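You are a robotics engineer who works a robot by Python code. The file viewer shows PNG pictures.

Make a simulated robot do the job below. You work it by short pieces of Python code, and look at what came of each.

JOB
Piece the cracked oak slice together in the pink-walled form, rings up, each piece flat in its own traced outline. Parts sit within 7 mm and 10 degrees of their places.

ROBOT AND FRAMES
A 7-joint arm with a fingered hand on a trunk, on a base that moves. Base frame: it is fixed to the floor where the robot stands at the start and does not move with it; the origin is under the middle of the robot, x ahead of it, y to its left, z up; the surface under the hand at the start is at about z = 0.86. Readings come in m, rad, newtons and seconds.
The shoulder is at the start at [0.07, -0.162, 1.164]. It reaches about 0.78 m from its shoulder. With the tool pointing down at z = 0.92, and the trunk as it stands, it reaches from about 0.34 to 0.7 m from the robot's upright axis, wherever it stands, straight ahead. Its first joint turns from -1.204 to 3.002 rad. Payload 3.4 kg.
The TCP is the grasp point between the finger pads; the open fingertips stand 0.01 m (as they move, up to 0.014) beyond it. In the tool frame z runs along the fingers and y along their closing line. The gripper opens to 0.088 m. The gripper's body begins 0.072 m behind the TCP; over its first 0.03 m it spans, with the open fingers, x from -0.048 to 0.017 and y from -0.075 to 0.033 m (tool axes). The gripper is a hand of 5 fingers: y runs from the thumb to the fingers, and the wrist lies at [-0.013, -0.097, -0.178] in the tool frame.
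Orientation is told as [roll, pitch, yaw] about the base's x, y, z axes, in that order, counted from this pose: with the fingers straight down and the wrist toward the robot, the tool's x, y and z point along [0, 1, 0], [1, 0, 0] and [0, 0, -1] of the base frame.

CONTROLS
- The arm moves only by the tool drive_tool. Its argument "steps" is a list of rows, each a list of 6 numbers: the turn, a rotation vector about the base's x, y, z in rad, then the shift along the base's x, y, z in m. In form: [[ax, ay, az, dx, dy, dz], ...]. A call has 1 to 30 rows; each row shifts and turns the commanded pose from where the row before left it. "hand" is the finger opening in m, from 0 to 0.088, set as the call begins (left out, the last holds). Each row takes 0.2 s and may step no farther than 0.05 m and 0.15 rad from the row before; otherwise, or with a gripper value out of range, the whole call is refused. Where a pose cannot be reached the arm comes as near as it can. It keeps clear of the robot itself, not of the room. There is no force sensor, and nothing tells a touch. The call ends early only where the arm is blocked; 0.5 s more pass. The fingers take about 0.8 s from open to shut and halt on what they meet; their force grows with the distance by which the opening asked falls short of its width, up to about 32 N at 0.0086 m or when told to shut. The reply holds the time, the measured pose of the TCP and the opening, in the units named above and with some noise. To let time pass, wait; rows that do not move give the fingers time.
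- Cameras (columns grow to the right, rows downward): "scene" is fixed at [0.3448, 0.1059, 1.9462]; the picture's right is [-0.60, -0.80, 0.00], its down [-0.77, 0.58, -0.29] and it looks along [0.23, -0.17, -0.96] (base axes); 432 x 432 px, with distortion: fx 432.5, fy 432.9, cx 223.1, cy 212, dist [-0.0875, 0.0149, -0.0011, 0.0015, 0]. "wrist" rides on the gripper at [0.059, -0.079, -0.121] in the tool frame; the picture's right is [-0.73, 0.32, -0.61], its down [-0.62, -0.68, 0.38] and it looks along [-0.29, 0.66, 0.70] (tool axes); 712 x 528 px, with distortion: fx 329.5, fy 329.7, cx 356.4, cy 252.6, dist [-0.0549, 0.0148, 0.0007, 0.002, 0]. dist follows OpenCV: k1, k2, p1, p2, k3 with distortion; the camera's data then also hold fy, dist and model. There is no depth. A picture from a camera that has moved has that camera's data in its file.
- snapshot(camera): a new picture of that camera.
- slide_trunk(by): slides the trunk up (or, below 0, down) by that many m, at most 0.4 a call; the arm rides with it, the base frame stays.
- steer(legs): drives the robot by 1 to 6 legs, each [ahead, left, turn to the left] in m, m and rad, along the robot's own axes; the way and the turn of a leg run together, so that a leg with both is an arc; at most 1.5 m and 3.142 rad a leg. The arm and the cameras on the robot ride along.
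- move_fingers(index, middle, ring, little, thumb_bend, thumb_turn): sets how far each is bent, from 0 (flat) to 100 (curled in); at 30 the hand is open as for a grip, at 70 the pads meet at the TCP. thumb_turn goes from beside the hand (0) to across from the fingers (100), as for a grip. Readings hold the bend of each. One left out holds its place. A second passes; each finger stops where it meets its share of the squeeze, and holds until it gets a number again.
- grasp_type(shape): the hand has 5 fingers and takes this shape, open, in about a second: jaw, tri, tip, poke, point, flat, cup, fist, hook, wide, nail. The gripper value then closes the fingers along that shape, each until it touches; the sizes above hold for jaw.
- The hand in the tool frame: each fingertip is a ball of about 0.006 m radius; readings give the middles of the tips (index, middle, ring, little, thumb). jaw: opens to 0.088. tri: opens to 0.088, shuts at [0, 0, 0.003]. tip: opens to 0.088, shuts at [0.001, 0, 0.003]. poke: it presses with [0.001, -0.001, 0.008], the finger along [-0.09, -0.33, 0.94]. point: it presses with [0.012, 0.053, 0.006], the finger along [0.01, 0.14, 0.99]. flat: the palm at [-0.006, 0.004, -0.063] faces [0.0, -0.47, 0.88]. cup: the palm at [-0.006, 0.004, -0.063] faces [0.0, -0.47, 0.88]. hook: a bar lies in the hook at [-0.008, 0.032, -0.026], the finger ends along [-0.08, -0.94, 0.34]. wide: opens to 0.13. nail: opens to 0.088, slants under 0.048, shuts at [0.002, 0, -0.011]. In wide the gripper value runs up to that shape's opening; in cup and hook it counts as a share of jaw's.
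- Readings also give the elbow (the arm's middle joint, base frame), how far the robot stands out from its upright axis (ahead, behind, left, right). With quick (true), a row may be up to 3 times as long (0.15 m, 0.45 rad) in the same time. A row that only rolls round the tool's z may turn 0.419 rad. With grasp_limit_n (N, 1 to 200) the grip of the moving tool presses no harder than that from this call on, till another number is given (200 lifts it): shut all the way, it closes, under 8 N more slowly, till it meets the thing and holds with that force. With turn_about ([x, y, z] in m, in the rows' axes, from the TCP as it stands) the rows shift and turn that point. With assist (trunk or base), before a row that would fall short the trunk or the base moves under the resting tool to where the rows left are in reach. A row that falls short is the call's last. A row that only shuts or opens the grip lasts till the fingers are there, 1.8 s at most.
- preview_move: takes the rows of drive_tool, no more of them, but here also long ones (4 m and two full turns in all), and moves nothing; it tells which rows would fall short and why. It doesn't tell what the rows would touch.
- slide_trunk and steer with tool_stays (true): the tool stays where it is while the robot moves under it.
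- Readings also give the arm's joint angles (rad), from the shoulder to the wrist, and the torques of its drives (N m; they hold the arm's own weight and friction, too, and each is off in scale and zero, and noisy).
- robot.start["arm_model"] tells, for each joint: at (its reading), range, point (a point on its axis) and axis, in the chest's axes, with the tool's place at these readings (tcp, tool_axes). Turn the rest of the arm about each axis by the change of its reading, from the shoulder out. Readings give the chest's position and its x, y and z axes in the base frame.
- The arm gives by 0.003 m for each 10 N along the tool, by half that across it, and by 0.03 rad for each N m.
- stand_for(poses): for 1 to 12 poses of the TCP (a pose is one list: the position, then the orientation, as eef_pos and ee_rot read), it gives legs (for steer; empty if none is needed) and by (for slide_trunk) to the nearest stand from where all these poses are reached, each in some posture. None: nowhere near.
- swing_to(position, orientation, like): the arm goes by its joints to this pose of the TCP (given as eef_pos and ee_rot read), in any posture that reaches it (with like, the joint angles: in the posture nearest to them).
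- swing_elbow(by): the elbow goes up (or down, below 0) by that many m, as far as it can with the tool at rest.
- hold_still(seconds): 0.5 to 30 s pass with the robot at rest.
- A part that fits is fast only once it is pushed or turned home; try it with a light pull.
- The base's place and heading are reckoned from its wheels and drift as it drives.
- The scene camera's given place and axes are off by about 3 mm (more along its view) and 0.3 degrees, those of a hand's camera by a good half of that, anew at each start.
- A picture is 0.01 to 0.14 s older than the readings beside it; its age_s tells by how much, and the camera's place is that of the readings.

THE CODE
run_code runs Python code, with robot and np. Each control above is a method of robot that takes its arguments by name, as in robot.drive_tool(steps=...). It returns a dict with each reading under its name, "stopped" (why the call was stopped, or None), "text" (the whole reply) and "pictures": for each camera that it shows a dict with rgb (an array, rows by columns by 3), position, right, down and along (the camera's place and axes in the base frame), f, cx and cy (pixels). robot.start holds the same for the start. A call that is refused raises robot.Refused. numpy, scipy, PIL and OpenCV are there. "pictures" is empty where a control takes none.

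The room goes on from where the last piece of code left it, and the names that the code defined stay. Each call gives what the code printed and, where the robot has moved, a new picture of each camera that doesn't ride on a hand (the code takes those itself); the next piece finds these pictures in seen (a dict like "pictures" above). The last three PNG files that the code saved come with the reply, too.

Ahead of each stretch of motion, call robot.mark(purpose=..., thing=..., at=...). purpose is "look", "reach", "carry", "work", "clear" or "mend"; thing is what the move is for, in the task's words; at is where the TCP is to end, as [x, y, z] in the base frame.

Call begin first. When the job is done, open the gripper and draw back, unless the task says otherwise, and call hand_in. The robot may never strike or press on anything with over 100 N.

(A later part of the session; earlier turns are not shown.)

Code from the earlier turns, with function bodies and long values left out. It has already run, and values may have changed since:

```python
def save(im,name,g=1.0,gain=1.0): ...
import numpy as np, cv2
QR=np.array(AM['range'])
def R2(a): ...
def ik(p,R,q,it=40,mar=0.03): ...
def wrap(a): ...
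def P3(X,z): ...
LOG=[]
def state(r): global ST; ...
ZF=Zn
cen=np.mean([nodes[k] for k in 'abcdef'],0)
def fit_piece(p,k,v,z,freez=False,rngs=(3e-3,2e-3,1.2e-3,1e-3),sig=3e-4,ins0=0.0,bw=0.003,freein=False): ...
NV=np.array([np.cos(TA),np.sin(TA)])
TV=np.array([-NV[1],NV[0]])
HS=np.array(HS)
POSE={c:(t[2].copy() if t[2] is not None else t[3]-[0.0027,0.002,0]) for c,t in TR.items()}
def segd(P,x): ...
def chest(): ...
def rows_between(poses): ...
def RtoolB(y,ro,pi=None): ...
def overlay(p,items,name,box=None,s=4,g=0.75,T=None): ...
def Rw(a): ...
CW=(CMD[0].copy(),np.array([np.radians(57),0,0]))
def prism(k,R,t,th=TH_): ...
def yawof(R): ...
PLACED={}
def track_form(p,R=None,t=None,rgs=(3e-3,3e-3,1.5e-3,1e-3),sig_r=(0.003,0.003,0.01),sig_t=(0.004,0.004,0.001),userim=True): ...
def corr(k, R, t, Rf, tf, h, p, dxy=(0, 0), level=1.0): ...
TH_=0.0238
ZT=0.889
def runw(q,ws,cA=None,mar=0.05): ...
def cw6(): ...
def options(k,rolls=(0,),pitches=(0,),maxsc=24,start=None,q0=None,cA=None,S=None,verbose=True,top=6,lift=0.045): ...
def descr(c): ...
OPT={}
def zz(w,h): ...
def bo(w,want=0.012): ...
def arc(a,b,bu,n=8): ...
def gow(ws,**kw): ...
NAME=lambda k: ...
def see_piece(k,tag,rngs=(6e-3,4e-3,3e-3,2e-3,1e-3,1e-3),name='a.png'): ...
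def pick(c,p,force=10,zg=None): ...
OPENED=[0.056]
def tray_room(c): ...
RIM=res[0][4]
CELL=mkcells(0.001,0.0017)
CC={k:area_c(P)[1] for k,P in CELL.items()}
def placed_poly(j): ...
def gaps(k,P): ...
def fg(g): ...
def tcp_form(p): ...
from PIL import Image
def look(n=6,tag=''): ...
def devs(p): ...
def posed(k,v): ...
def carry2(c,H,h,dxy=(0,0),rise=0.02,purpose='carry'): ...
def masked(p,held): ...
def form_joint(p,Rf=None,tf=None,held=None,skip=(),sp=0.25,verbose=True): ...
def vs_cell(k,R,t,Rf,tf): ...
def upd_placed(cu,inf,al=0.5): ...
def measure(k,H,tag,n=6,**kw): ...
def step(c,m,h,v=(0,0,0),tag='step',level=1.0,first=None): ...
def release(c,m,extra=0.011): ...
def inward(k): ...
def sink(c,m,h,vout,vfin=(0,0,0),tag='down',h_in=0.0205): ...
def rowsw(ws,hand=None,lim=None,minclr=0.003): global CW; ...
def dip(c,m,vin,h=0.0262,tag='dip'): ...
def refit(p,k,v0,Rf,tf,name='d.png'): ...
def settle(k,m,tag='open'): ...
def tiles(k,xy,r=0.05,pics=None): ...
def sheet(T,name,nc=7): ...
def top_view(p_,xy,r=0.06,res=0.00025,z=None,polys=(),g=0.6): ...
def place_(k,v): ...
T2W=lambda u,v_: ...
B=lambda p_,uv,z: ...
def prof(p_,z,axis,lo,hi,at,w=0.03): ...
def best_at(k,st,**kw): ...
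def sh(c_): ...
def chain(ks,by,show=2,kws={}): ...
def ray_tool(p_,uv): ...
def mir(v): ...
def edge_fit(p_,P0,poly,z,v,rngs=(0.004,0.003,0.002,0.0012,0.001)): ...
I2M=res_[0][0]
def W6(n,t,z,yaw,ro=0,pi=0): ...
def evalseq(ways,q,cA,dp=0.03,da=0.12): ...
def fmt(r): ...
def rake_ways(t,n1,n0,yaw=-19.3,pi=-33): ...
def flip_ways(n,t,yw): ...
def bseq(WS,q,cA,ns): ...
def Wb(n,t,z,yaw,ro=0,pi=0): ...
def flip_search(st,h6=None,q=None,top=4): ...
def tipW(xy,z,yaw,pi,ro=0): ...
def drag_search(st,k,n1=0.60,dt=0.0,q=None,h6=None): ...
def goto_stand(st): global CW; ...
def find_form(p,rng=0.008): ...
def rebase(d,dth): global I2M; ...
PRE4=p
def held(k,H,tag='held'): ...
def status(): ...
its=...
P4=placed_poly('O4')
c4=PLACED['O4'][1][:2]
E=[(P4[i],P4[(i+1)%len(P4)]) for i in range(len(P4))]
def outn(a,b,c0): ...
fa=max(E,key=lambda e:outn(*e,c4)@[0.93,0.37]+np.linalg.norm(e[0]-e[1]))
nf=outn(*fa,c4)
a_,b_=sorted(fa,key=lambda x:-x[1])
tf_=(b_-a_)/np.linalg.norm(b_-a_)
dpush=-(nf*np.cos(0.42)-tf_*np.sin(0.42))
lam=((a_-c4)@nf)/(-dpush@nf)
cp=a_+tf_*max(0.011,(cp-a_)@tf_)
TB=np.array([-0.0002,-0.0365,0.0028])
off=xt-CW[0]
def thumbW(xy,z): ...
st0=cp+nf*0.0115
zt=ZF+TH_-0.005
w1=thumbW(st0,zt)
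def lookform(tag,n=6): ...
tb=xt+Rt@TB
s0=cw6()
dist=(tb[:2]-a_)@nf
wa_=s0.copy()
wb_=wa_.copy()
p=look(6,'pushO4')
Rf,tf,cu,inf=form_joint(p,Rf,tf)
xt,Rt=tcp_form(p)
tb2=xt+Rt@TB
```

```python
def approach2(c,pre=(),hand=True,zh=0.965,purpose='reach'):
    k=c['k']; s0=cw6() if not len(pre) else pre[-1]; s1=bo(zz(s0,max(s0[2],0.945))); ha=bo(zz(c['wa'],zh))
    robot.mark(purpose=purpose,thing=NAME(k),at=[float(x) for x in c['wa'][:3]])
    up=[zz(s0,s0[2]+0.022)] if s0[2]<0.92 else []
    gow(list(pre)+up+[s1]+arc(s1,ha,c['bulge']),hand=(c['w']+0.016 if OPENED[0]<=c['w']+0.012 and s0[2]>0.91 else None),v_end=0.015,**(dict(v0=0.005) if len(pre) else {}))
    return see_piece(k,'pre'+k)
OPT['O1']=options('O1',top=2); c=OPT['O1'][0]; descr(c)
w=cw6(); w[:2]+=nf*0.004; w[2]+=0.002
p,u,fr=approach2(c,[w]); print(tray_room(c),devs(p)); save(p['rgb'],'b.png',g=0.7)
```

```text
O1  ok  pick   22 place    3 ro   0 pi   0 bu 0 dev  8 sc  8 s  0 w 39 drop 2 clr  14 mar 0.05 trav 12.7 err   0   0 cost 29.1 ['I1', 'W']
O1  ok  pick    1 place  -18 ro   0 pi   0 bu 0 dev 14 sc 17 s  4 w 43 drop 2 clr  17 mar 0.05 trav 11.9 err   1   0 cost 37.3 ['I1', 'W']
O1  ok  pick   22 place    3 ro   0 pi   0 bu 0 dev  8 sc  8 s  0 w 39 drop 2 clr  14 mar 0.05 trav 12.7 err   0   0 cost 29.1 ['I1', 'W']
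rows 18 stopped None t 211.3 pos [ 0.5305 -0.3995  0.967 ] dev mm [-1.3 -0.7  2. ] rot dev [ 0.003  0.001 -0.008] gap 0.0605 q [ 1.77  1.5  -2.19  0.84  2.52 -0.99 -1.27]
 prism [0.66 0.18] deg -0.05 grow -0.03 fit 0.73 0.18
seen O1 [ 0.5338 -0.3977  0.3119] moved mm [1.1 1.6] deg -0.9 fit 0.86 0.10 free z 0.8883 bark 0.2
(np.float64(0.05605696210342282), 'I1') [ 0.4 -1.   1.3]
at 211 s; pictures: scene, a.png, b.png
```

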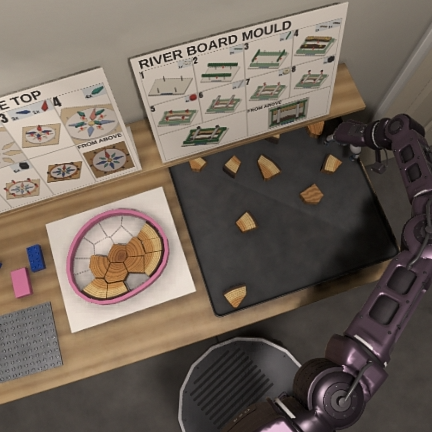

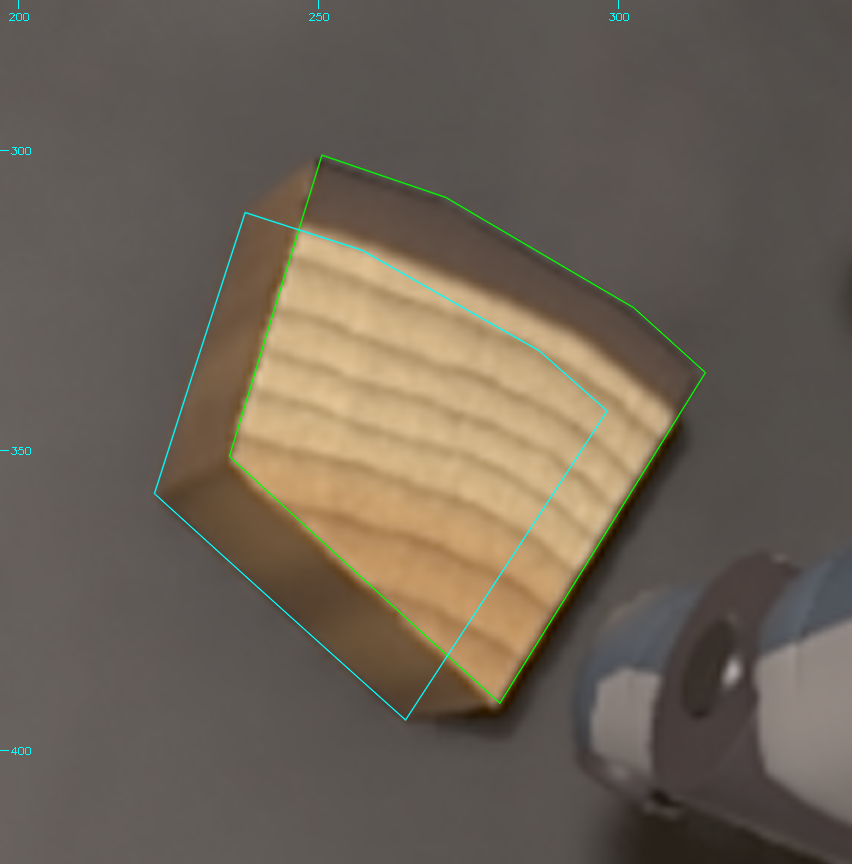

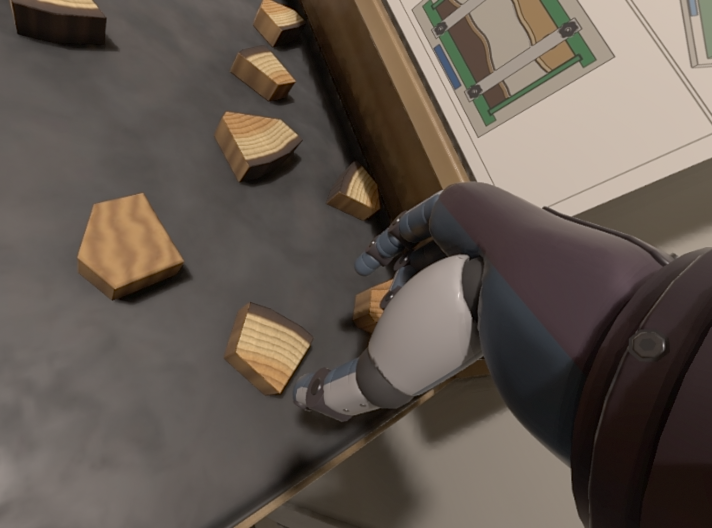

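```python
PRE1=p
H=pick(c,p,force=4,d=0.0085); print(devs(LOG[-1]))
```

```text
rows 5 stopped None t 212.8 pos [ 0.5325 -0.3976  0.885 ] dev mm [-1.1 -0.8  2.6] rot dev [ 0.006  0.002 -0.004] gap 0.059 q [ 1.06  1.34 -1.77  0.62  2.86 -0.92 -1.52]
grip t 214.4 None gap 0.0344 index [-0.0005  0.0226  0.004 ] thumb [ 0.0005 -0.0268  0.0033] bend [55.0, 95.0, 96.0, 97.0, 52.0, 100.0] pos [0.5326, -0.3977, 0.8852]
 held {'ncc': 0.99, 'nt': 173, 'ne': 20, 'et': 0.016, 'ee': 0.103, 'sd': array([9.66, 9.92, 6.08, 0.47, 0.12, 0.65])} moved mm [-2.6 -0.7 -0.9] deg 0.7 tilt [0.67 0.14] depth mm [9.3 9.2]
[-1.2 -1.1  0.2]
at 214 s; pictures: scene, b.png
```

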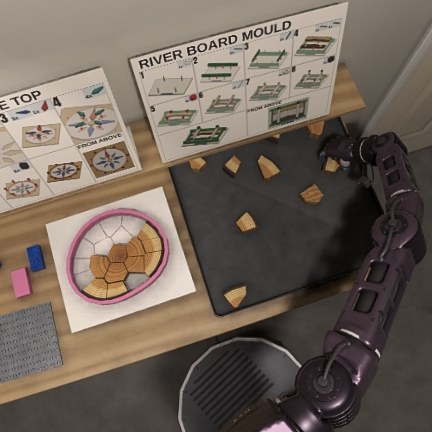

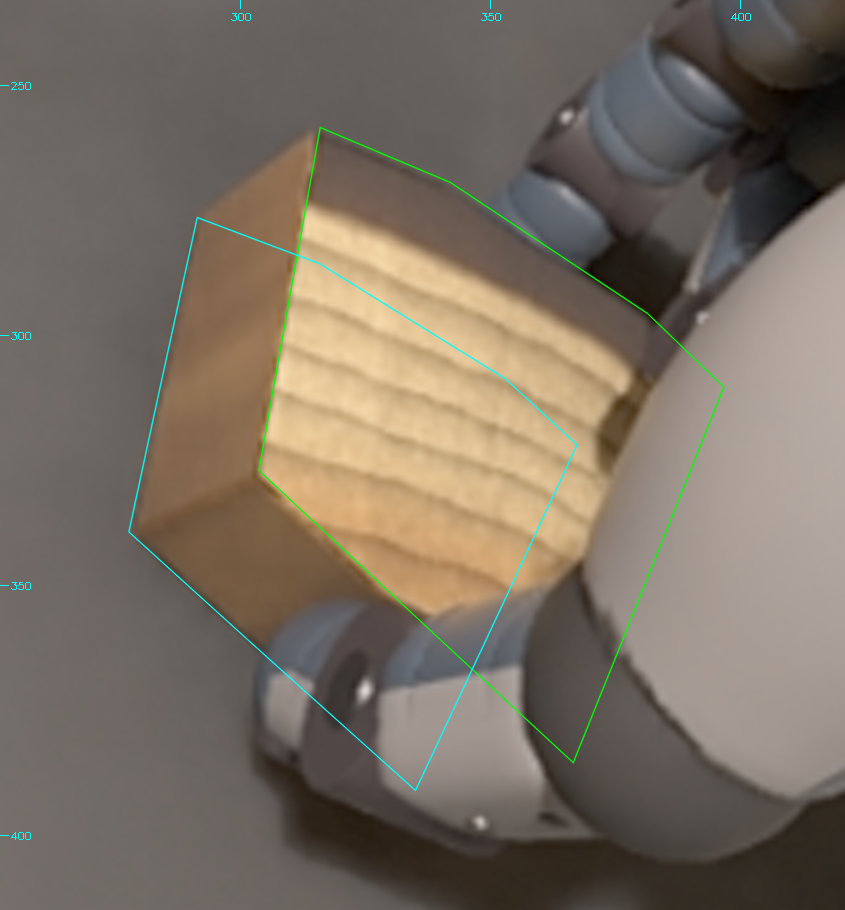

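```python
m=carry2(c,H,0.033,dxy=inward('O1')*0.002)
```

```text
rows 21 stopped None t 219.9 pos [0.7477 0.2051 0.931 ] dev mm [-1.5 -3.4  3. ] rot dev [ 0.002  0.002 -0.003] gap 0.0353 q [ 1.35  0.28 -1.6   1.14  0.82 -1.05  1.15]
 joint nl 57 nr 80 med e 0.05 shift [-0.02  1.88  1.06] rot [-0.08  0.01 -0.06] vs lines [ 0.03 -0.03 -0.02]
   {'C': ((0.2, -0.1, -0.0), (0.99, 99)), 'I6': ((-0.0, -0.0, -0.0), (0.99, 277))} unused {}
 piece {'ncc': 0.99, 'nt': 187, 'ne': 21, 'et': 0.022, 'ee': 0.128} slip [-1.17  0.67  0.45] [-0.62  0.44 -0.07]
 piece vs cell mm [-0.32 -3.42 32.79] deg [ 0.74 -0.59  0.01]
 gap 0.0353 depth [8.3 7.4] dev [-1.2 -2.3  2.6]
 gaps now {'W': 1.6}
at 220 s; pictures: scene, c.png
```

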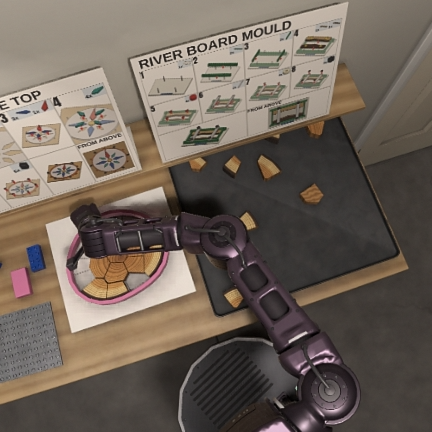

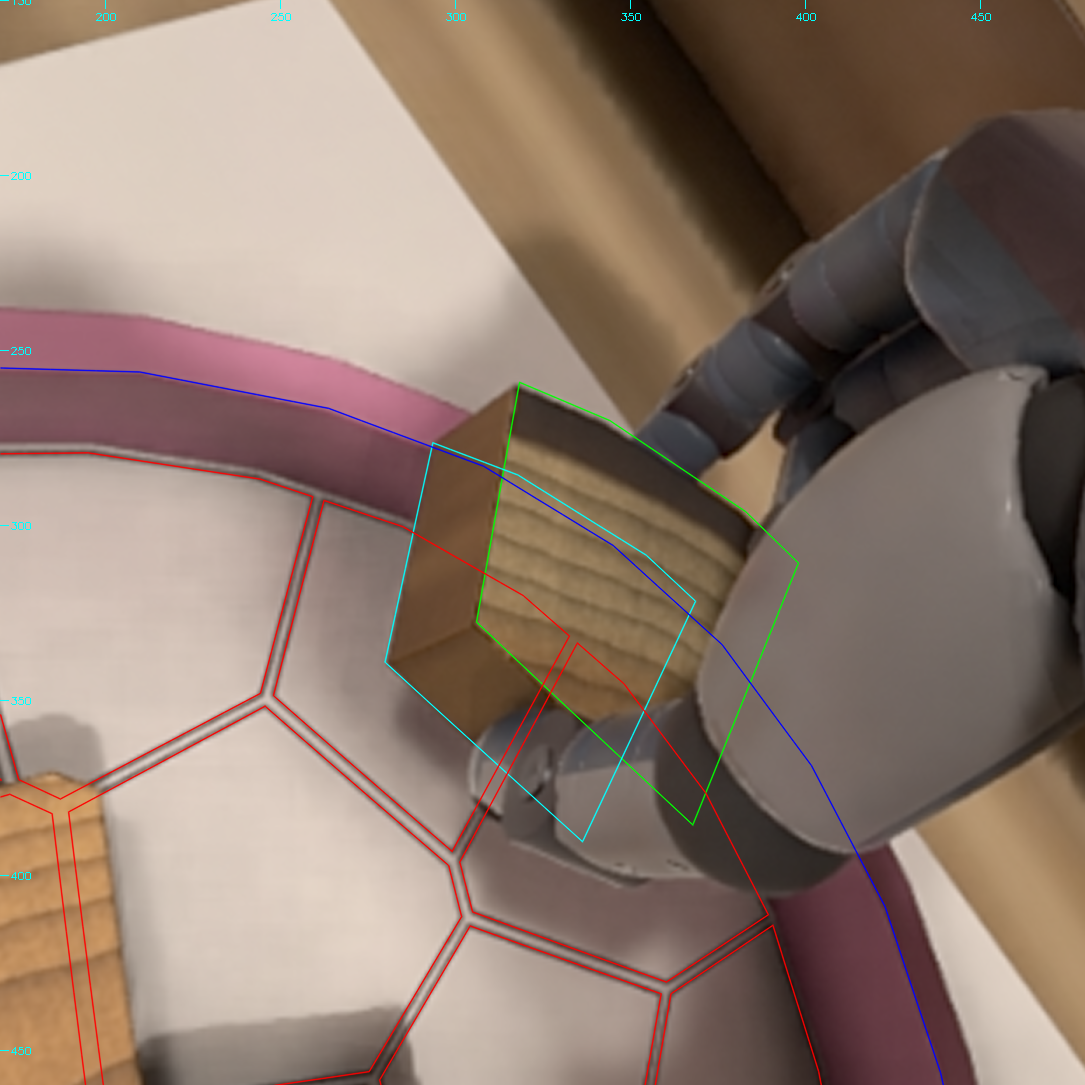

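```python
m=sink(c,m,0.0189,np.r_[inward('O1')*0.0012,0],(0,0,0))
```

```text
move mm [-0.9  3.2  0. ] [  0.3   3.3 -13.9] deg [-0.  -0.7  0.6]
rows 4 stopped None t 221.2 pos [0.7495 0.21   0.9176] dev mm [-0.  -1.8  3.6] gap 0.0356 q [ 1.33  0.25 -1.61  1.09  0.81 -1.03  1.14]
 joint nl 40 nr 86 med e 0.05 shift [0.97 2.88 1.15] rot [ 0.1  -0.02  0.19] vs lines [ 0.01 -0.03 -0.01]
   {'C': ((0.1, -0.1, -0.0), (0.98, 77)), 'I6': ((-0.1, -0.0, 0.0), (0.99, 254))} unused {}
 piece {'ncc': 0.99, 'nt': 183, 'ne': 21, 'et': 0.02, 'ee': 0.113} slip [ 0.3  -0.3  -0.49] [0.51 0.1  0.4 ]
 piece vs cell mm [-0.79  0.43 19.46] deg [ 0.2   0.5  -0.79]
 gaps now {'W': 2.1}
 dev [-0.8 -0.9  2.8] depth [8.6 8.2] [55.0, 98.0, 100.0, 100.0, 53.0, 100.0]
at 221 s; pictures: scene, c.png
```

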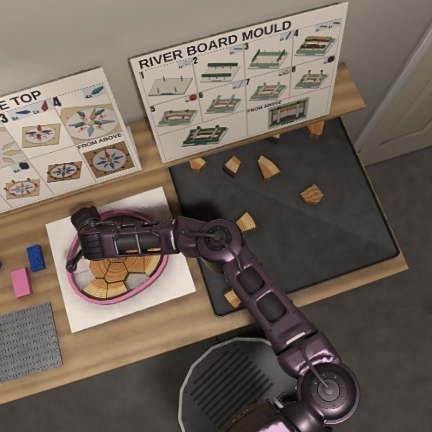

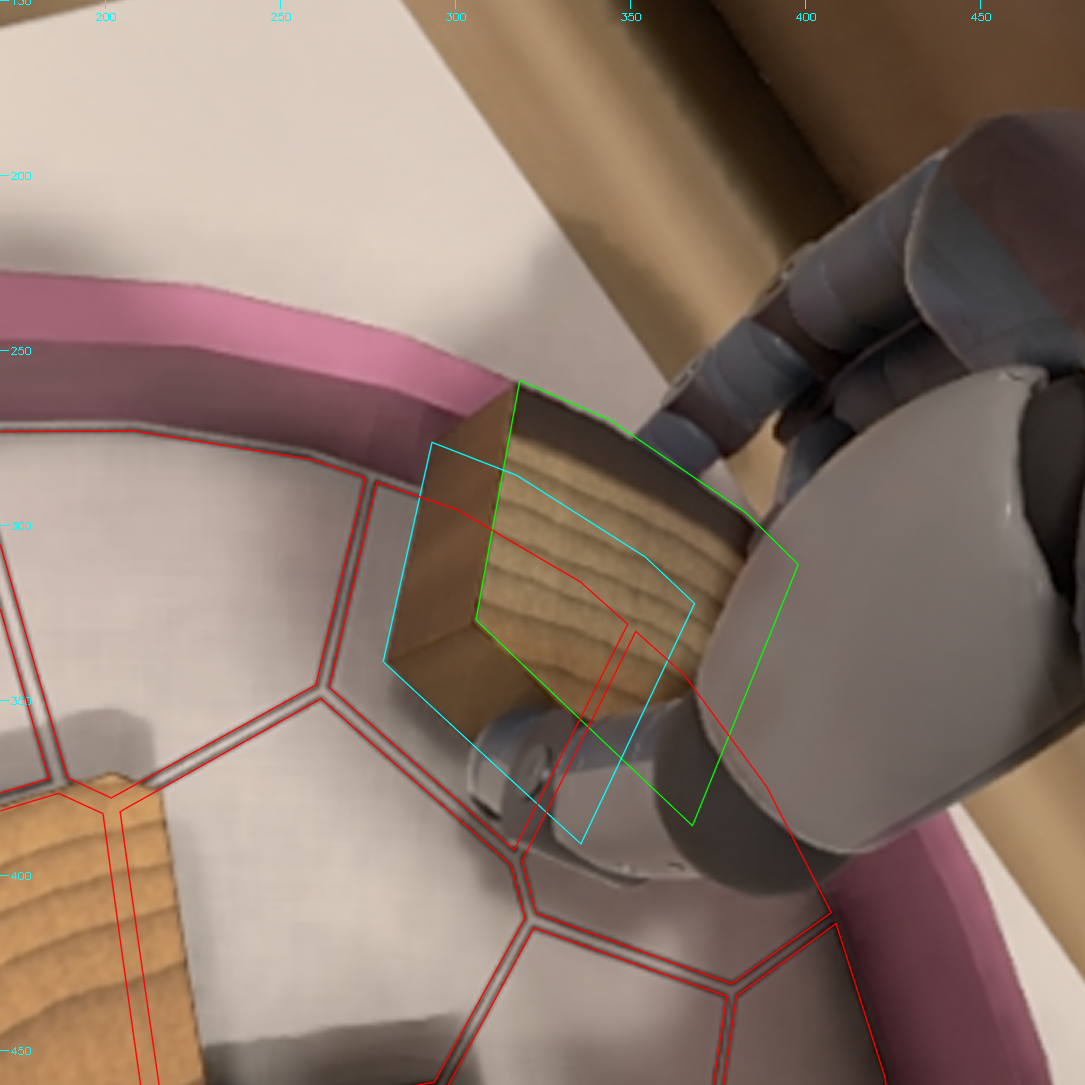

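```python
pn,an=corr('O1',m[1],m[2],m[3],m[4],0.019,m[0],np.array([0.0002,0])); rowsw([np.r_[pn,an]])
p=release(c,m)
```

```text
rows 1 stopped None t 221.6 pos [0.749  0.2082 0.916 ] dev mm [-1.5 -3.2  2.4] gap 0.0356 q [ 1.33  0.25 -1.61  1.09  0.81 -1.02  1.13]
grip t 222.9 None gap 0.0526 index [0.0002 0.0324 0.004 ] thumb [-0.0006 -0.0325  0.0027] bend [46.0, 93.0, 97.0, 97.0, 47.0, 100.0] pos [0.7489, 0.2081, 0.9161]
 joint nl 29 nr 111 med e 0.05 shift [0.08 2.12 0.82] rot [0.11 0.03 0.12] vs lines [ 0.02 -0.01 -0.03]
   {'C': ((0.1, -0.1, -0.0), (0.98, 75)), 'I6': ((-0.0, -0.0, -0.0), (0.99, 257))} unused {}
 flat fit {'ncc': 0.99, 'nt': 222, 'ne': 32, 'et': 0.024, 'ee': 0.195}
 piece vs cell mm [-0.74  1.48  0.01] deg [ 0.01 -0.    1.12]
 free fit {'ncc': 0.99, 'nt': 222, 'ne': 31, 'et': 0.026, 'ee': 0.117}
 piece vs cell mm [-0.68  1.47 -0.09] deg [ 0.54 -0.1   1.41]
 lies at [-0.74  1.48] deg 1.12 {'W': 1.9}
at 223 s; pictures: scene, d.png
```

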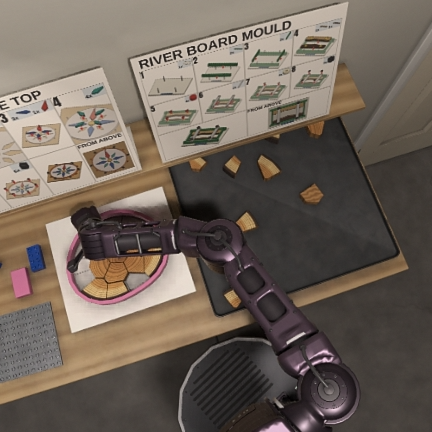

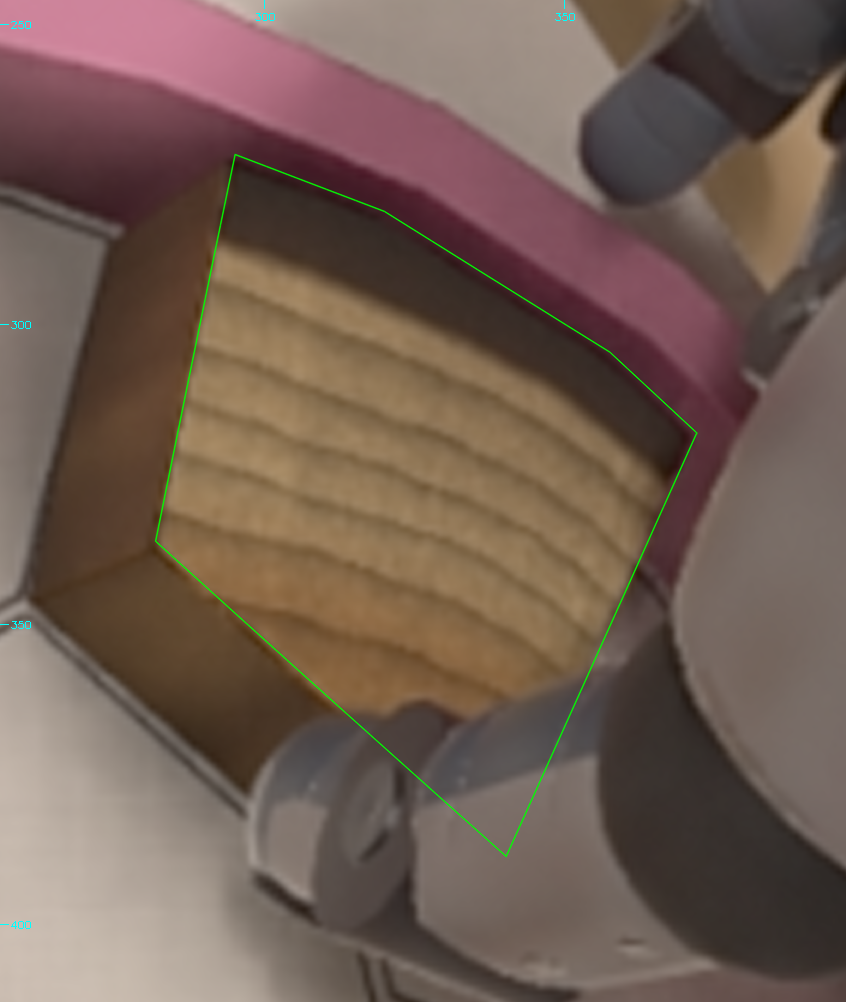

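```python
def multi_fit(p_,k,v0,dths=(0,),ds=0.003):
    best=None
    for dth in dths:
        for dx,dy in [(0,0),(1,0),(-1,0),(0,1),(0,-1)]:
            try: u_,fr,e,_=fit_piece(p_,k,v0+[dx*ds,dy*ds,np.radians(dth)],ZT,rngs=(0.005,0.003,0.002,0.0015,0.001),bw=0.0062)
            except Exception as ex: continue
            if best is None or fr-e>best[1]-best[2]: best=(u_,fr,e)
    return best
T=[]
for k,p_ in [('O7',PRE4),('O11',PRE1),('O3',PRE1),('O12',PRE4),('O12',PRE1),('O10',PRE4)]:
    u_,fr,e=multi_fit(p_,k,POSE[k]); print(k,p_['tag'],u_[:3].round(4),((u_[:3]-POSE[k])*[1e3,1e3,57.3]).round(1),round(fr,2),round(e,2))
    T.append(top_view(p_,POSE[k][:2],r=0.045,polys=[place_(k,u_)]))
    if fr>0.55: POSE[k]=u_[:3].copy()
r_=edge_fit(PRE1,None,mir,ZT,I2M); print(r_,(r_[0]-I2M)*[1e3,1e3,57.3]); I2M=r_[0]; POSE['I2'][:2]=I2M[:2]
T.append(top_view(PRE1,I2M[:2],r=0.045,polys=[mir(I2M)])); T.append(top_view(PRE1,POSE['I1'][:2],r=0.045,polys=[place_('I1',POSE['I1'])]))
sheet(T,'a.png',4)
```

```text
O7 preO4 [ 0.7578 -0.1156  1.9017] [ 0.9 -0.   0.2] 0.84 0.17
O11 preO1 [ 0.6867 -0.1844  0.8229] [ 0.9  0.1 -0.6] 1.0 0.19
O3 preO1 [ 0.6275 -0.2582 -0.5002] [ 0.5  0.6 -0.4] 0.88 0.19
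O12 preO4 [ 0.7001 -0.3316  1.3909] [ 0.2  0.6 -0.4] 0.9 0.23
O12 preO1 [ 0.7005 -0.3314  1.4087] [0.4 0.2 1. ] 0.76 0.17
O10 preO4 [ 0.541  -0.1201  3.1438] [ 0.8  0.7 -0.2] 0.92 0.15
(array([ 0.4972, -0.3016,  4.6481]), 40, np.float64(0.20340429965564377)) [ 1.2786 -1.1008  0.1723]
Traceback (most recent call last):
  File "code160", line 16, in <module>
    sheet(T,'a.png',4)
    ~~~~~^^^^^^^^^^^^^
  File "code129", line 18, in sheet
    Image.fromarray(np.vstack([np.hstack(T[i:i+nc]) for i in range(0,len(T),nc)])).save(name)
                               ~~~~~~~~~^^^^^^^^^^^
ValueError: all the input array dimensions except for the concatenation axis must match exactly, but along dimension 0, the array at index 0 has size 361 and the array at index 2 has size 360
at 223 s; pictures: none, as the robot has not moved
```

```python
def sheet(T,name,nc=7):
    h=min(t.shape[0] for t in T); w=min(t.shape[1] for t in T); T=[t[:h,:w] for t in T]
    while len(T)%nc: T.append(np.zeros_like(T[0]))
    Image.fromarray(np.vstack([np.hstack(T[i:i+nc]) for i in range(0,len(T),nc)])).save(name)
sheet(T,'a.png',4)
HB=np.array([r for r in HS if r[2]<-0.05])
def body_room(W,skip=()):
    W=np.atleast_2d(W); R=RtoolB(*W[:,3:].T); X=W[:,None,:3]+np.einsum('nij,kj->nki',R,HB[:,:3]); cl=(X[...,2]-HB[:,3]-0.877).min(1)
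    for k in POSE:
        if k in PLACED or k in skip: continue
        dh=np.maximum(np.linalg.norm(X[...,:2]-POSE[k][:2],axis=-1)-0.036,0); cl=np.minimum(cl,(np.hypot(dh,X[...,2]-ZT)-HB[:,3]).min(1))
    X2=X[...,:2]; dh=np.maximum(np.linalg.norm(X2-cen,axis=-1)-0.135,0); cl=np.minimum(cl,(np.hypot(dh,np.maximum(X[...,2]-0.905,0))-HB[:,3]).min(1))
    return cl
def tipsW(P,a):   # TCP pose that puts the middle of the two tips at P
    a=np.asarray(a,float); return np.r_[P-Rw(a)@[0,0,0.003],a]
def flip1_pose(v):
    xy=np.array([-0.00135,0.002])@R2(v[2]).T+v[:2]     # mirrored: +0.002 is toward the long face
    return tipsW(np.r_[xy,ZT-0.009],[wrap(v[2]),np.radians(35),0])
A1=flip1_pose(I2M); print(A1, (mir(I2M)-A1[:2]).round(4))
s0=cw6(); q0=np.array(ST['joint angles']); cA=chest()
for bu in (0,0.5,1):
    s1=bo(zz(s0,0.945)); ha=zz(A1,0.955); r=evalseq([s0,s1]+arc(s1,ha,bu)+[A1,zz(A1,0.91)],q0,cA); print(bu,fmt(r),r[0].round(2))
G=np.array([(n,t,y) for n in(0.44,0.47,0.50,0.53,0.56) for t in np.arange(-0.2,0.03,0.04) for y in range(-90,61,10)]); n,t,y=G.T; N=len(G)
WS=[np.tile(zz(A1,0.91),(N,1)),Wb(n,t,0.905,y,-53),Wb(n,t,0.885,y,-53),Wb(n,t,0.91,y,-45),Wb(n,t,0.935,y,37),Wb(n,t,0.885,y,37),Wb(n,t,0.90,y,37),Wb(n,t,0.90,y,-53),Wb(n,t,0.883,y,-53),Wb(n,t,0.965,y,0),Wb(n,t,0.884,y,0)]
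q2,e,cl,mm,tr,ez=bseq(WS,r[0],cA,[18,2,2,14,2,2,14,2,8,3]); br=body_room(WS[8],skip=('I2',))
ok=(e<0.002)&(cl>0.008)&(ez>1.02)&(br>0.005); o=np.argsort(np.where(ok,tr-8*np.minimum(mm,0.25),99+e*1e3)); print(ok.sum())
for i in o[:14]: print(G[i].round(2),'e%.0f c%.0f m%.2f tr%.1f ez%.2f room %.0f'%(e[i]*1e3,cl[i]*1e3,mm[i],tr[i],ez[i],br[i]*1e3),q2[i].round(2))
```

```text
[ 0.4976 -0.3002  0.8825 -1.6351  0.6109  0.    ] [[ 0.0181 -0.0257]
 [-0.0199 -0.0234]
 [-0.0262 -0.0001]
 [-0.0057  0.025 ]
 [ 0.0205  0.0232]]
0 e 77 c 16 m0.05 tr 4.4 ez1.16 [ 1.86  1.7  -2.52  2.02  0.26 -1.18  2.85]
0.5 e 75 c  6 m0.05 tr 4.4 ez1.16 [ 1.86  1.7  -2.52  2.02  0.26 -1.18  2.85]
1 e 72 c-22 m0.05 tr 4.3 ez1.16 [ 1.86  1.7  -2.52  2.02  0.26 -1.18  2.85]
43
[  0.56  -0.2  -20.  ] e0 c93 m0.05 tr13.0 ez1.08 room 7 [ 1.84  1.86 -2.32  1.53  1.28 -0.44  0.33]
[ 0.44 -0.16 20.  ] e0 c134 m0.05 tr13.0 ez1.19 room 7 [ 0.97  1.96 -1.92  1.74 -0.09  0.34  1.33]
[ 0.44 -0.12 30.  ] e0 c134 m0.05 tr13.1 ez1.19 room 7 [ 0.88  1.92 -1.82  1.82 -0.19  0.35  1.33]
[ 0.44 -0.2  10.  ] e1 c135 m0.05 tr13.1 ez1.19 room 7 [ 0.98  1.97 -1.97  1.66  0.08  0.34  1.28]
[ 0.44 -0.2   0.  ] e0 c135 m0.05 tr13.3 ez1.19 room 7 [ 0.91  1.99 -1.94  1.74  0.46  0.19  1.05]
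[ 0.44 -0.16 10.  ] e0 c135 m0.05 tr13.3 ez1.19 room 7 [ 0.88  1.97 -1.89  1.82  0.28  0.19  1.11]
[  0.53  -0.2  -20.  ] e0 c113 m0.05 tr13.4 ez1.11 room 7 [ 1.73  1.94 -2.24  1.64  1.2  -0.43  0.4 ]
[ 0.44 -0.08 40.  ] e0 c134 m0.05 tr13.6 ez1.19 room 7 [ 0.69  1.87 -1.63  1.88 -0.24  0.35  1.3 ]
[ 0.44 -0.12 20.  ] e0 c134 m0.05 tr13.6 ez1.19 room 7 [ 0.78  1.93 -1.78  1.89  0.19  0.2   1.11]
[  0.44  -0.2  -10.  ] e0 c135 m0.05 tr13.9 ez1.17 room 7 [ 1.04  2.03 -2.01  1.82  0.83  0.01  0.77]
[ 0.44 -0.16  0.  ] e0 c135 m0.05 tr13.9 ez1.18 room 7 [ 0.98  2.   -1.95  1.89  0.62  0.03  0.87]
[ 0.47 -0.16 20.  ] e1 c132 m0.05 tr14.3 ez1.17 room 7 [ 0.64  1.87 -1.66  1.66  0.19  0.37  1.15]
[ 0.44 -0.08 30.  ] e0 c134 m0.05 tr14.4 ez1.19 room 7 [ 0.57  1.89 -1.58  1.95  0.17  0.2   1.04]
[ 0.44 -0.12 10.  ] e0 c135 m0.05 tr14.4 ez1.18 room 7 [ 0.89  1.96 -1.86  1.96  0.53  0.04  0.87]
at 223 s; pictures: a.png
```

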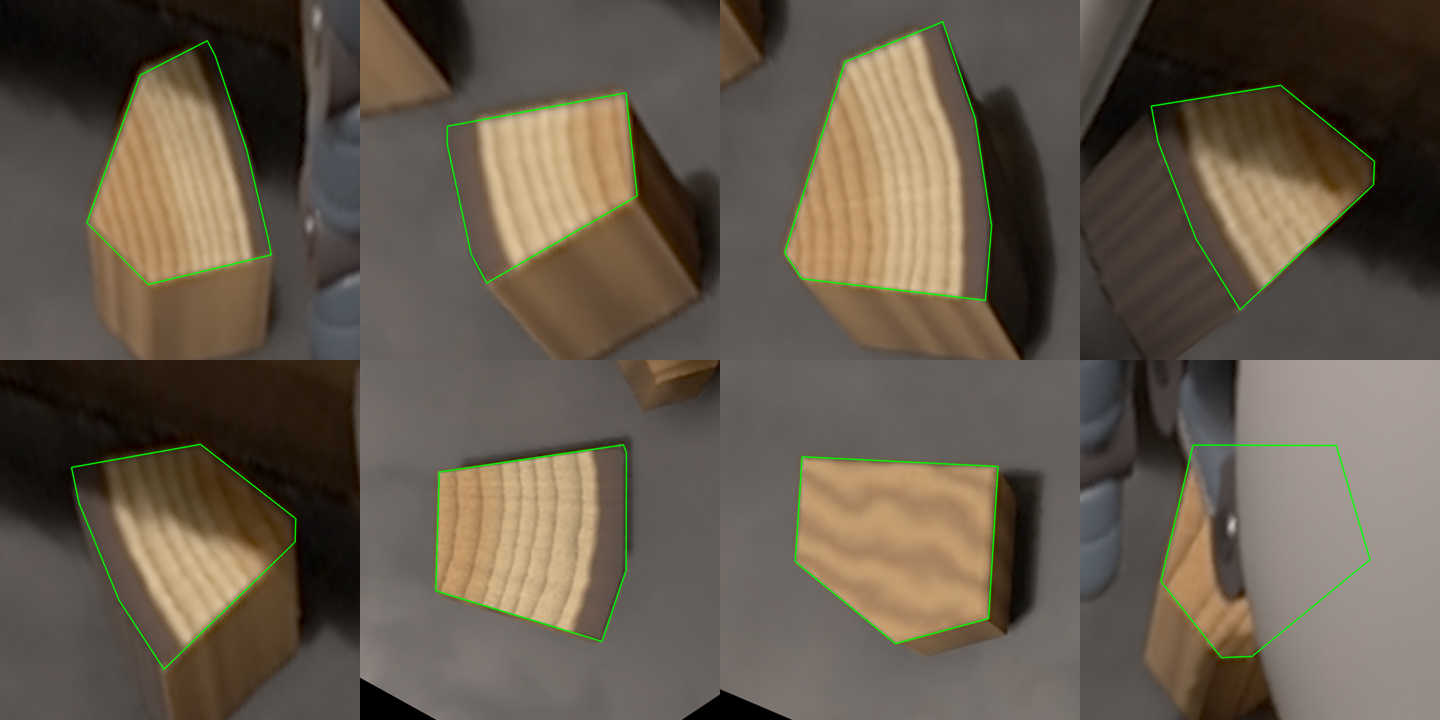

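```python
def prev(ways,full=False):
    rows=rows_between([(w[:3],Rw(w[3:])) for w in [cw6()]+list(ways)]); r=robot.preview_move(steps=rows)
    return r['text'] if full else r.get('would fall short')
s1=bo(zz(s0,0.945)); ha=zz(A1,0.955)
print(prev([s1]+arc(s1,ha,0,4)+[A1],True))
rng=np.random.default_rng(0)
def sols(w,cA=None,n=300):
    c_,A_=cA or chest(); q=rng.uniform(QR[:,0],QR[:,1],(n,7)); R=RtoolB(*np.tile(w[3:],(n,1)).T)
    for it in range(8): q,e,P=ik(np.tile((w[:3]-c_)@A_,(n,1)),A_.T@R,q,10,0.05)
    ok=e<0.001; q=q[ok]; ez=P[ok][:,3,2]+c_[2]; mm=np.minimum(q-QR[:,0],QR[:,1]-q).min(1); o=np.argsort(ez); return q[o],ez[o],mm[o]
qs,ez,mm=sols(A1)
for sg in (-1,1):
    i=np.where(np.sign(qs[:,5])==sg)[0]; print('branch',sg,len(i))
    for j in i[::max(1,len(i)//10)]: print(qs[j].round(2),round(ez[j],2),round(mm[j],2))
```

```text
every row is in reach
fingertips at the last pose, as now bent (base frame): [[0.497, -0.334, 0.881], [0.468, -0.297, 0.913], [0.452, -0.294, 0.913], [0.442, -0.291, 0.91], [0.5, -0.269, 0.883]]
branch -1 89
[ 0.1   0.07  0.92  1.96 -0.15 -1.22  0.99] 0.92 0.2
[-0.01  0.16  0.82  1.96 -0.12 -1.24  1.15] 0.92 0.17
[ 0.33 -0.07  1.15  1.96 -0.19 -1.17  0.66] 0.94 0.25
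[ 0.43 -0.11  1.25  1.96 -0.2  -1.14  0.52] 0.95 0.27
[ 0.67 -0.16  1.49  1.96 -0.21 -1.08  0.22] 0.98 0.25
[ 0.98 -0.13  1.8   1.96 -0.2  -1.01 -0.19] 1.05 0.27
[ 1.39  0.06  2.2   1.96 -0.11 -0.92 -0.82] 1.15 0.36
[-0.89  1.49  0.15  1.96  0.2  -1.15  2.95] 1.19 0.05
[ 1.7   0.36  2.5   1.96  0.01 -0.9  -1.45] 1.24 0.06
[-0.87  1.79 -0.13  1.96  0.22 -1.08 -2.95] 1.24 0.05
[-0.87  1.79 -0.13  1.96  0.22 -1.08 -2.95] 1.24 0.05
[-1.1   2.23 -0.31  1.96  0.18 -0.97 -2.35] 1.28 0.05
branch 1 0
at 223 s; pictures: scene
```

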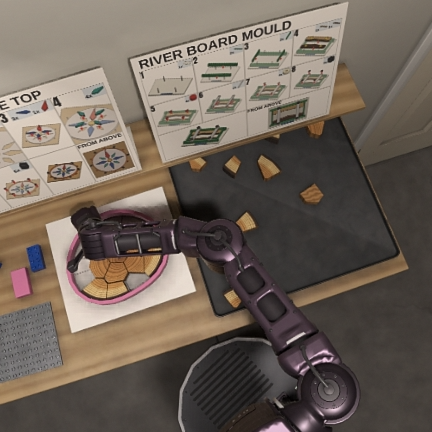

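```python
def via_search(a,b,q,cA=None,N=400,seed=0,sd=(0.06,0.06,0.015,0.5,0.35,0.2),tail=(),top=5,n=12,zmin=0.94):
    rng=np.random.default_rng(seed); cA=cA or chest()
    V=(a+b)/2+rng.normal(size=(N,6))*sd; V[0]=(a+b)/2; V[:,2]=np.maximum(V[:,2],min(zmin,max(a[2],b[2])))
    Cc=2*V-(a+b)/2; ss=np.arange(1,2*n+1)/(2*n)
    seq=[(1-s_)**2*a+2*s_*(1-s_)*Cc+s_**2*b for s_ in ss]; prevw=b
    for w in tail:
        m_=max(1,int(np.ceil(max(np.linalg.norm((w-prevw)[:3])/0.03,np.abs(w-prevw)[3:].max()/0.12)))); seq+=[np.tile(prevw+(w-prevw)*(i+1)/m_,(N,1)) for i in range(m_)]; prevw=w
    q2,e,cl,mm,tr,ez=runw(np.tile(q,(N,1)),seq,cA)
    L=sum(np.linalg.norm((seq[i+1]-seq[i])*[1,1,1,.15,.15,.15],axis=1) for i in range(2*n-1))
    ok=(e<0.002)&(cl>0.008)&(ez>1.02); o=np.argsort(np.where(ok,tr+8*L-6*np.minimum(mm,0.2),99+e*1e3))
    for i in o[:top]: print('ok' if ok[i] else 'BAD',((V[i]-(a+b)/2)*[1e3,1e3,1e3,57.3,57.3,57.3]).round(),'e%.0f c%.0f m%.2f tr%.1f L%.2f ez%.2f'%(e[i]*1e3,cl[i]*1e3,mm[i],tr[i],L[i],ez[i]),q2[i].round(2))
    i=o[0]; return [(1-s_)**2*a+2*s_*(1-s_)*Cc[i]+s_**2*b for s_ in np.arange(1,11)/10],q2[i],ok[i]
qa=evalseq([s0,s1],q0,cA)[0]
ways,qA,ok=via_search(s1,ha,qa,tail=[A1,zz(A1,0.91)])
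```

```text
ok [ 44.   6. -10.  12.  39. -23.] e0 c14 m0.08 tr6.2 L0.67 ez1.04 [-0.87  1.28  0.37  2.02  0.23 -1.23  2.63]
ok [-58.  24.  13. -15.  40.  -3.] e1 c30 m0.05 tr6.4 L0.65 ez1.07 [-0.85  1.27  0.36  2.02  0.23 -1.23  2.62]
ok [-14.  55. -10.  -0.  36.   5.] e0 c23 m0.05 tr6.7 L0.65 ez1.11 [-0.99  1.35  0.42  2.02  0.24 -1.21  2.73]
ok [-44. -14.  11. -15.  37.   3.] e0 c26 m0.05 tr6.9 L0.63 ez1.13 [-0.98  1.35  0.42  2.02  0.24 -1.21  2.73]
ok [-40.  39.  10.  26.  41.   8.] e1 c23 m0.05 tr7.6 L0.67 ez1.14 [-0.97  1.35  0.41  2.02  0.24 -1.21  2.72]
at 223 s; pictures: none, as the robot has not moved
```

```python
def trace(ways,q,cA=None,every=2,dp=0.03,da=0.12):
    cA=cA or chest(); i=0
    for a,b in zip(ways[:-1],ways[1:]):
        n=max(1,int(np.ceil(max(np.linalg.norm((b-a)[:3])/dp,np.abs(b-a)[3:].max()/da))))
        for j in range(n):
            w=a+(b-a)*(j+1)/n; q2,e,cl,mm,tr,ez=runw(np.array(q)[None],[w[None]],cA); q=q2[0]; i+=1
            if i%every==0 or e[0]>0.002: print(w[:3].round(3),np.degrees(w[3:]).round(),q.round(2),'e%.0f dq%.2f ez%.2f'%(e[0]*1e3,tr[0],ez[0]))
    return q
q=trace([s1]+arc(s1,ha,0,4)+[A1],qa)
A1r=tipsW(np.r_[np.array([-0.00135,0.002])@R2(I2M[2]).T+I2M[:2],ZT-0.009],[wrap(I2M[2]+np.pi),np.radians(-50),0])
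print('rev'); ways_r,qAr,ok=via_search(s1,zz(A1r,0.95),qa,tail=[A1r,zz(A1r,0.91)])
qs,ez,mm=sols(A1r)
for j in range(0,len(qs),max(1,len(qs)//14)): print(qs[j].round(2),round(ez[j],2),round(mm[j],2))
```

```text
[0.725 0.16  0.946] [-7.  3. -1.] [ 1.36  0.46 -1.58  1.4   0.77 -1.17  1.35] e0 dq0.21 ez1.16
[0.7   0.109 0.947] [-16.   7.  -0.] [ 1.33  0.63 -1.56  1.61  0.71 -1.26  1.56] e0 dq0.17 ez1.16
[0.675 0.058 0.948] [-26.  10.  -0.] [ 1.29  0.8  -1.54  1.79  0.67 -1.32  1.74] e0 dq0.15 ez1.16
[0.649 0.007 0.949] [-36.  14.  -0.] [ 1.24  0.96 -1.52  1.93  0.62 -1.35  1.9 ] e0 dq0.14 ez1.16
[ 0.624 -0.044  0.95 ] [-45.  17.  -0.] [ 1.19  1.12 -1.5   2.04  0.58 -1.36  2.06] e0 dq0.13 ez1.17
[ 0.599 -0.096  0.951] [-55.  21.  -0.] [ 1.14  1.27 -1.49  2.11  0.54 -1.35  2.21] e0 dq0.12 ez1.18
[ 0.573 -0.147  0.952] [-65.  24.  -0.] [ 1.09  1.41 -1.49  2.16  0.49 -1.32  2.37] e0 dq0.11 ez1.19
[ 0.548 -0.198  0.953] [-74.  28.  -0.] [ 1.04  1.54 -1.51  2.17  0.45 -1.28  2.53] e0 dq0.11 ez1.21
[ 0.523 -0.249  0.954] [-84.  31.  -0.] [ 1.01  1.65 -1.55  2.16  0.4  -1.23  2.69] e0 dq0.10 ez1.22
[ 0.498 -0.3    0.955] [-94.  35.   0.] [ 0.99  1.73 -1.59  2.11  0.37 -1.19  2.84] e0 dq0.09 ez1.24
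[ 0.498 -0.3    0.907] [-94.  35.   0.] [ 1.16  1.64 -1.89  2.01  0.27 -1.15  2.95] e2 dq0.34 ez1.21
[ 0.498 -0.3    0.882] [-94.  35.   0.] [ 1.91  1.63 -2.52  1.96  0.23 -1.12  2.95] e76 dq0.97 ez1.20
rev
ok [ 34.  17.  11.  27. -22.  -4.] e0 c15 m0.36 tr4.5 L0.63 ez1.17 [ 0.79  1.65 -1.7   1.29  0.29  0.92 -0.21]
ok [18. 26. 13. -3. -7. -9.] e1 c19 m0.31 tr4.9 L0.61 ez1.17 [ 1.16  1.66 -2.02  1.29  0.22  0.91 -0.17]
ok [ 33. -27.  -8. -23.   6. -15.] e1 c14 m0.33 tr4.8 L0.63 ez1.16 [ 1.27  1.66 -2.11  1.29  0.2   0.91 -0.15]
ok [-18. -38.  -1.  -0. -14.   5.] e0 c20 m0.25 tr5.2 L0.60 ez1.17 [ 0.66  1.65 -1.58  1.29  0.32  0.92 -0.23]
ok [-32. -14.  27.  -1.   2. -17.] e1 c24 m0.33 tr5.2 L0.61 ez1.17 [ 0.63  1.65 -1.56  1.29  0.32  0.92 -0.23]
[ 2.84  2.31 -2.45  1.21 -1.29  1.36  0.56] 1.03 0.05
[-0.3   0.83  0.69  1.21  1.85 -1.36 -2.58] 1.03 0.05
[ 2.79  2.27 -2.5   1.21 -1.2   1.3   0.54] 1.04 0.06
[ 2.77  2.26 -2.52  1.21 -1.18  1.29  0.54] 1.05 0.05
[-0.45  0.96  0.54  1.21 -1.03  1.19  0.49] 1.07 0.22
[-0.53  1.04  0.46  1.21  2.28 -1.11 -2.72] 1.09 0.28
[-0.68  1.2   0.32  1.21 -0.51  0.98  0.24] 1.13 0.43
[-0.87  1.42  0.13  1.21  0.02  0.91 -0.08] 1.18 0.28
[ 1.53  1.57 -2.52  1.21  0.38  0.95 -0.29] 1.2 0.05
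[ 1.25  1.57 -2.24  1.21  0.38  0.95 -0.29] 1.2 0.33
[ 0.92  1.57 -1.91  1.21  0.38  0.95 -0.29] 1.2 0.46
[ 0.23  1.57 -1.22  1.21  0.38  0.95 -0.3 ] 1.2 0.46
[ 2.92  1.57  2.37  1.21  0.38  0.95 -0.3 ] 1.2 0.05
[ 2.78  1.57  2.52  1.21  0.39  0.95 -0.3 ] 1.2 0.05
[-0.68  1.57 -0.32  1.21  0.39  0.95 -0.3 ] 1.2 0.46
at 223 s; pictures: none, as the robot has not moved
```

```python
G=np.array([(n,t,y) for n in(0.42,0.45,0.48,0.51,0.54) for t in np.arange(-0.2,0.05,0.04) for y in range(0,121,10)]); n,t,y=G.T; N=len(G)
WS=[np.tile(zz(A1r,0.91),(N,1)),Wb(n,t,0.905,y,40),Wb(n,t,0.885,y,40),Wb(n,t,0.915,y,35),Wb(n,t,0.925,y,-55),Wb(n,t,0.885,y,-55),Wb(n,t,0.90,y,-55),Wb(n,t,0.90,y,35),Wb(n,t,0.883,y,35),Wb(n,t,0.965,y,0),Wb(n,t,0.884,y,0)]
q2,e,cl,mm,tr,ez=bseq(WS,qAr,cA,[18,2,2,14,2,2,14,2,8,3]); br=np.minimum(body_room(WS[5],skip=('I2',)),body_room(WS[8],skip=('I2',)))
ok=(e<0.002)&(cl>0.008)&(ez>1.02)&(br>0.001); o=np.argsort(np.where(ok,tr-10*np.minimum(mm,0.25),99+e*1e3)); print(ok.sum())
for i in o[:14]: print(G[i].round(2),'e%.0f c%.0f m%.2f tr%.1f ez%.2f room %.0f'%(e[i]*1e3,cl[i]*1e3,mm[i],tr[i],ez[i],br[i]*1e3),q2[i].round(2))
keep=POSE['I2'].copy()
for i in o[:5]:
    POSE['I2']=np.r_[n[i]*NV+t[i]*TV,np.radians(y[i]-12)]; print(G[i]); options('I2',start=Wb(n[i:i+1],t[i],0.945,y[i],0)[0],q0=q2[i],top=3)
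POSE['I2']=keep
```

```text
34
[ 0.48 -0.08 30.  ] e0 c125 m0.18 tr10.7 ez1.18 room 4 [ 0.65  1.82 -1.53  1.83 -0.33  0.26  1.57]
[ 0.48 -0.04 40.  ] e0 c106 m0.16 tr10.9 ez1.17 room 4 [ 0.71  1.76 -1.5   1.86 -0.68  0.33  1.81]
[ 0.45 -0.04 40.  ] e0 c127 m0.10 tr10.4 ez1.19 room 4 [ 0.57  1.82 -1.47  1.96 -0.43  0.23  1.56]
[ 0.51 -0.12 10.  ] e0 c110 m0.15 tr10.9 ez1.19 room 4 [ 0.62  1.81 -1.51  1.76 -0.27  0.11  1.79]
[ 0.48 -0.08 20.  ] e0 c125 m0.11 tr10.6 ez1.20 room 4 [ 0.6   1.84 -1.52  1.9  -0.25  0.09  1.64]
[ 0.42  0.   60.  ] e0 c119 m0.10 tr10.5 ez1.17 room 4 [ 0.48  1.78 -1.34  2.03 -0.69  0.36  1.57]
[ 0.48 -0.12 20.  ] e0 c125 m0.19 tr11.4 ez1.19 room 4 [ 0.66  1.85 -1.6   1.77  0.01  0.23  1.35]
[ 0.45  0.   60.  ] e0 c89 m0.05 tr10.3 ez1.16 room 4 [ 0.66  1.72 -1.42  1.93 -0.81  0.47  1.7 ]
[ 0.51 -0.16  0.  ] e0 c112 m0.13 tr11.1 ez1.19 room 4 [ 0.67  1.84 -1.6   1.7   0.04  0.08  1.6 ]
[ 0.51 -0.08 20.  ] e0 c109 m0.17 tr11.7 ez1.18 room 4 [ 0.61  1.78 -1.45  1.8  -0.65  0.16  2.05]
[ 0.45 -0.04 50.  ] e0 c111 m0.10 tr11.0 ez1.17 room 4 [ 0.58  1.8  -1.44  1.9  -0.49  0.39  1.48]
[ 0.48 -0.04 30.  ] e0 c125 m0.11 tr11.2 ez1.19 room 4 [ 0.52  1.79 -1.38  1.94 -0.72  0.14  2.  ]
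[ 0.42  0.04 70.  ] e1 c100 m0.07 tr10.9 ez1.15 room 4 [ 0.34  1.69 -1.11  2.06 -0.97  0.46  1.78]
[ 0.45 -0.08 30.  ] e0 c127 m0.12 tr11.4 ez1.20 room 4 [ 0.63  1.87 -1.59  1.92 -0.04  0.21  1.26]
[ 0.48 -0.08 30.  ]
I2  ok  pick  102 place   84 ro   0 pi   0 bu 0 dev 17 sc 17 s -1 w 44 drop 0 clr  12 mar 0.05 trav  5.5 err   1   0 cost 26.2 ['I1', 'O3']
[ 0.48 -0.04 40.  ]
I2  BAD pick   61 place   33 ro   0 pi   0 bu 1 dev 21 sc 21 s  0 w 51 drop 1 clr  27 mar 0.05 trav  5.3 err   0  24 cost 158.4 ['I3', 'O2']
[ 0.45 -0.04 40.  ]
I2  ok  pick  112 place   84 ro   0 pi   0 bu 0 dev 17 sc 17 s -1 w 44 drop 0 clr  12 mar 0.05 trav  4.8 err   0   0 cost 25.7 ['I1', 'O3']
[ 0.51 -0.12 10.  ]
I2  ok  pick   82 place   84 ro   0 pi   0 bu 0 dev 17 sc 17 s -1 w 44 drop 0 clr  12 mar 0.07 trav  5.1 err   0   0 cost 25.3 ['I1', 'O3']
[ 0.48 -0.08 20.  ]
I2  ok  pick   95 place   87 ro   0 pi   0 bu 0 dev 14 sc 15 s -2 w 44 drop 0 clr   7 mar 0.09 trav  5.0 err   0   0 cost 22.4 ['I1', 'O3']
at 223 s; pictures: none, as the robot has not moved
```

```python
s0=cw6(); s1=bo(zz(s0,0.945)); print(body_room(np.array(ways_r),skip=()).round(3))
robot.mark(purpose='mend',thing=NAME('I2'),at=[float(x) for x in A1r[:3]])
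gow([s1]+ways_r,hand=0.068,v_end=0.015)
p=look(8,'flipI2'); r_=edge_fit(p,None,mir,ZT,I2M); print(r_,(r_[0]-I2M)*[1e3,1e3,57.3],devs(p))
def prism_m(v):
    P=mir(v); return [(P3(P,ZT),(0,255,0)),(P3(P,ZT-TH_),(0,255,255))]
print([type(x) for x in prism('I2',np.eye(3),np.zeros(3))[0]],prism('I2',np.eye(3),np.zeros(3))[0])
save(p['rgb'],'b.png',g=0.7)
```

```text
[0.083 0.082 0.079 0.081 0.081 0.073 0.074 0.072 0.075 0.081]
rows 22 stopped None t 228.6 pos [ 0.4957 -0.3009  0.9525] dev mm [-1.3 -0.7  2.5] rot dev [ 0.006 -0.003 -0.002] gap 0.0685 q [ 0.81  1.76 -1.59  1.41  0.17  0.89 -0.07]
(array([ 0.4953, -0.3032,  4.6452]), 28, np.float64(0.12250057520036954)) [-1.8781 -1.6361 -0.1687] [ 1.  -1.7  3. ]
[<class 'numpy.ndarray'>, <class 'tuple'>] (array([[ 0.0268, -0.0148,  0.    ],
       [ 0.019 ,  0.0225,  0.    ],
       [-0.005 ,  0.0253,  0.    ],
       [-0.0268,  0.0015,  0.    ],
       [-0.0213, -0.0242,  0.    ]]), (0, 255, 0))
at 229 s; pictures: scene, b.png
```

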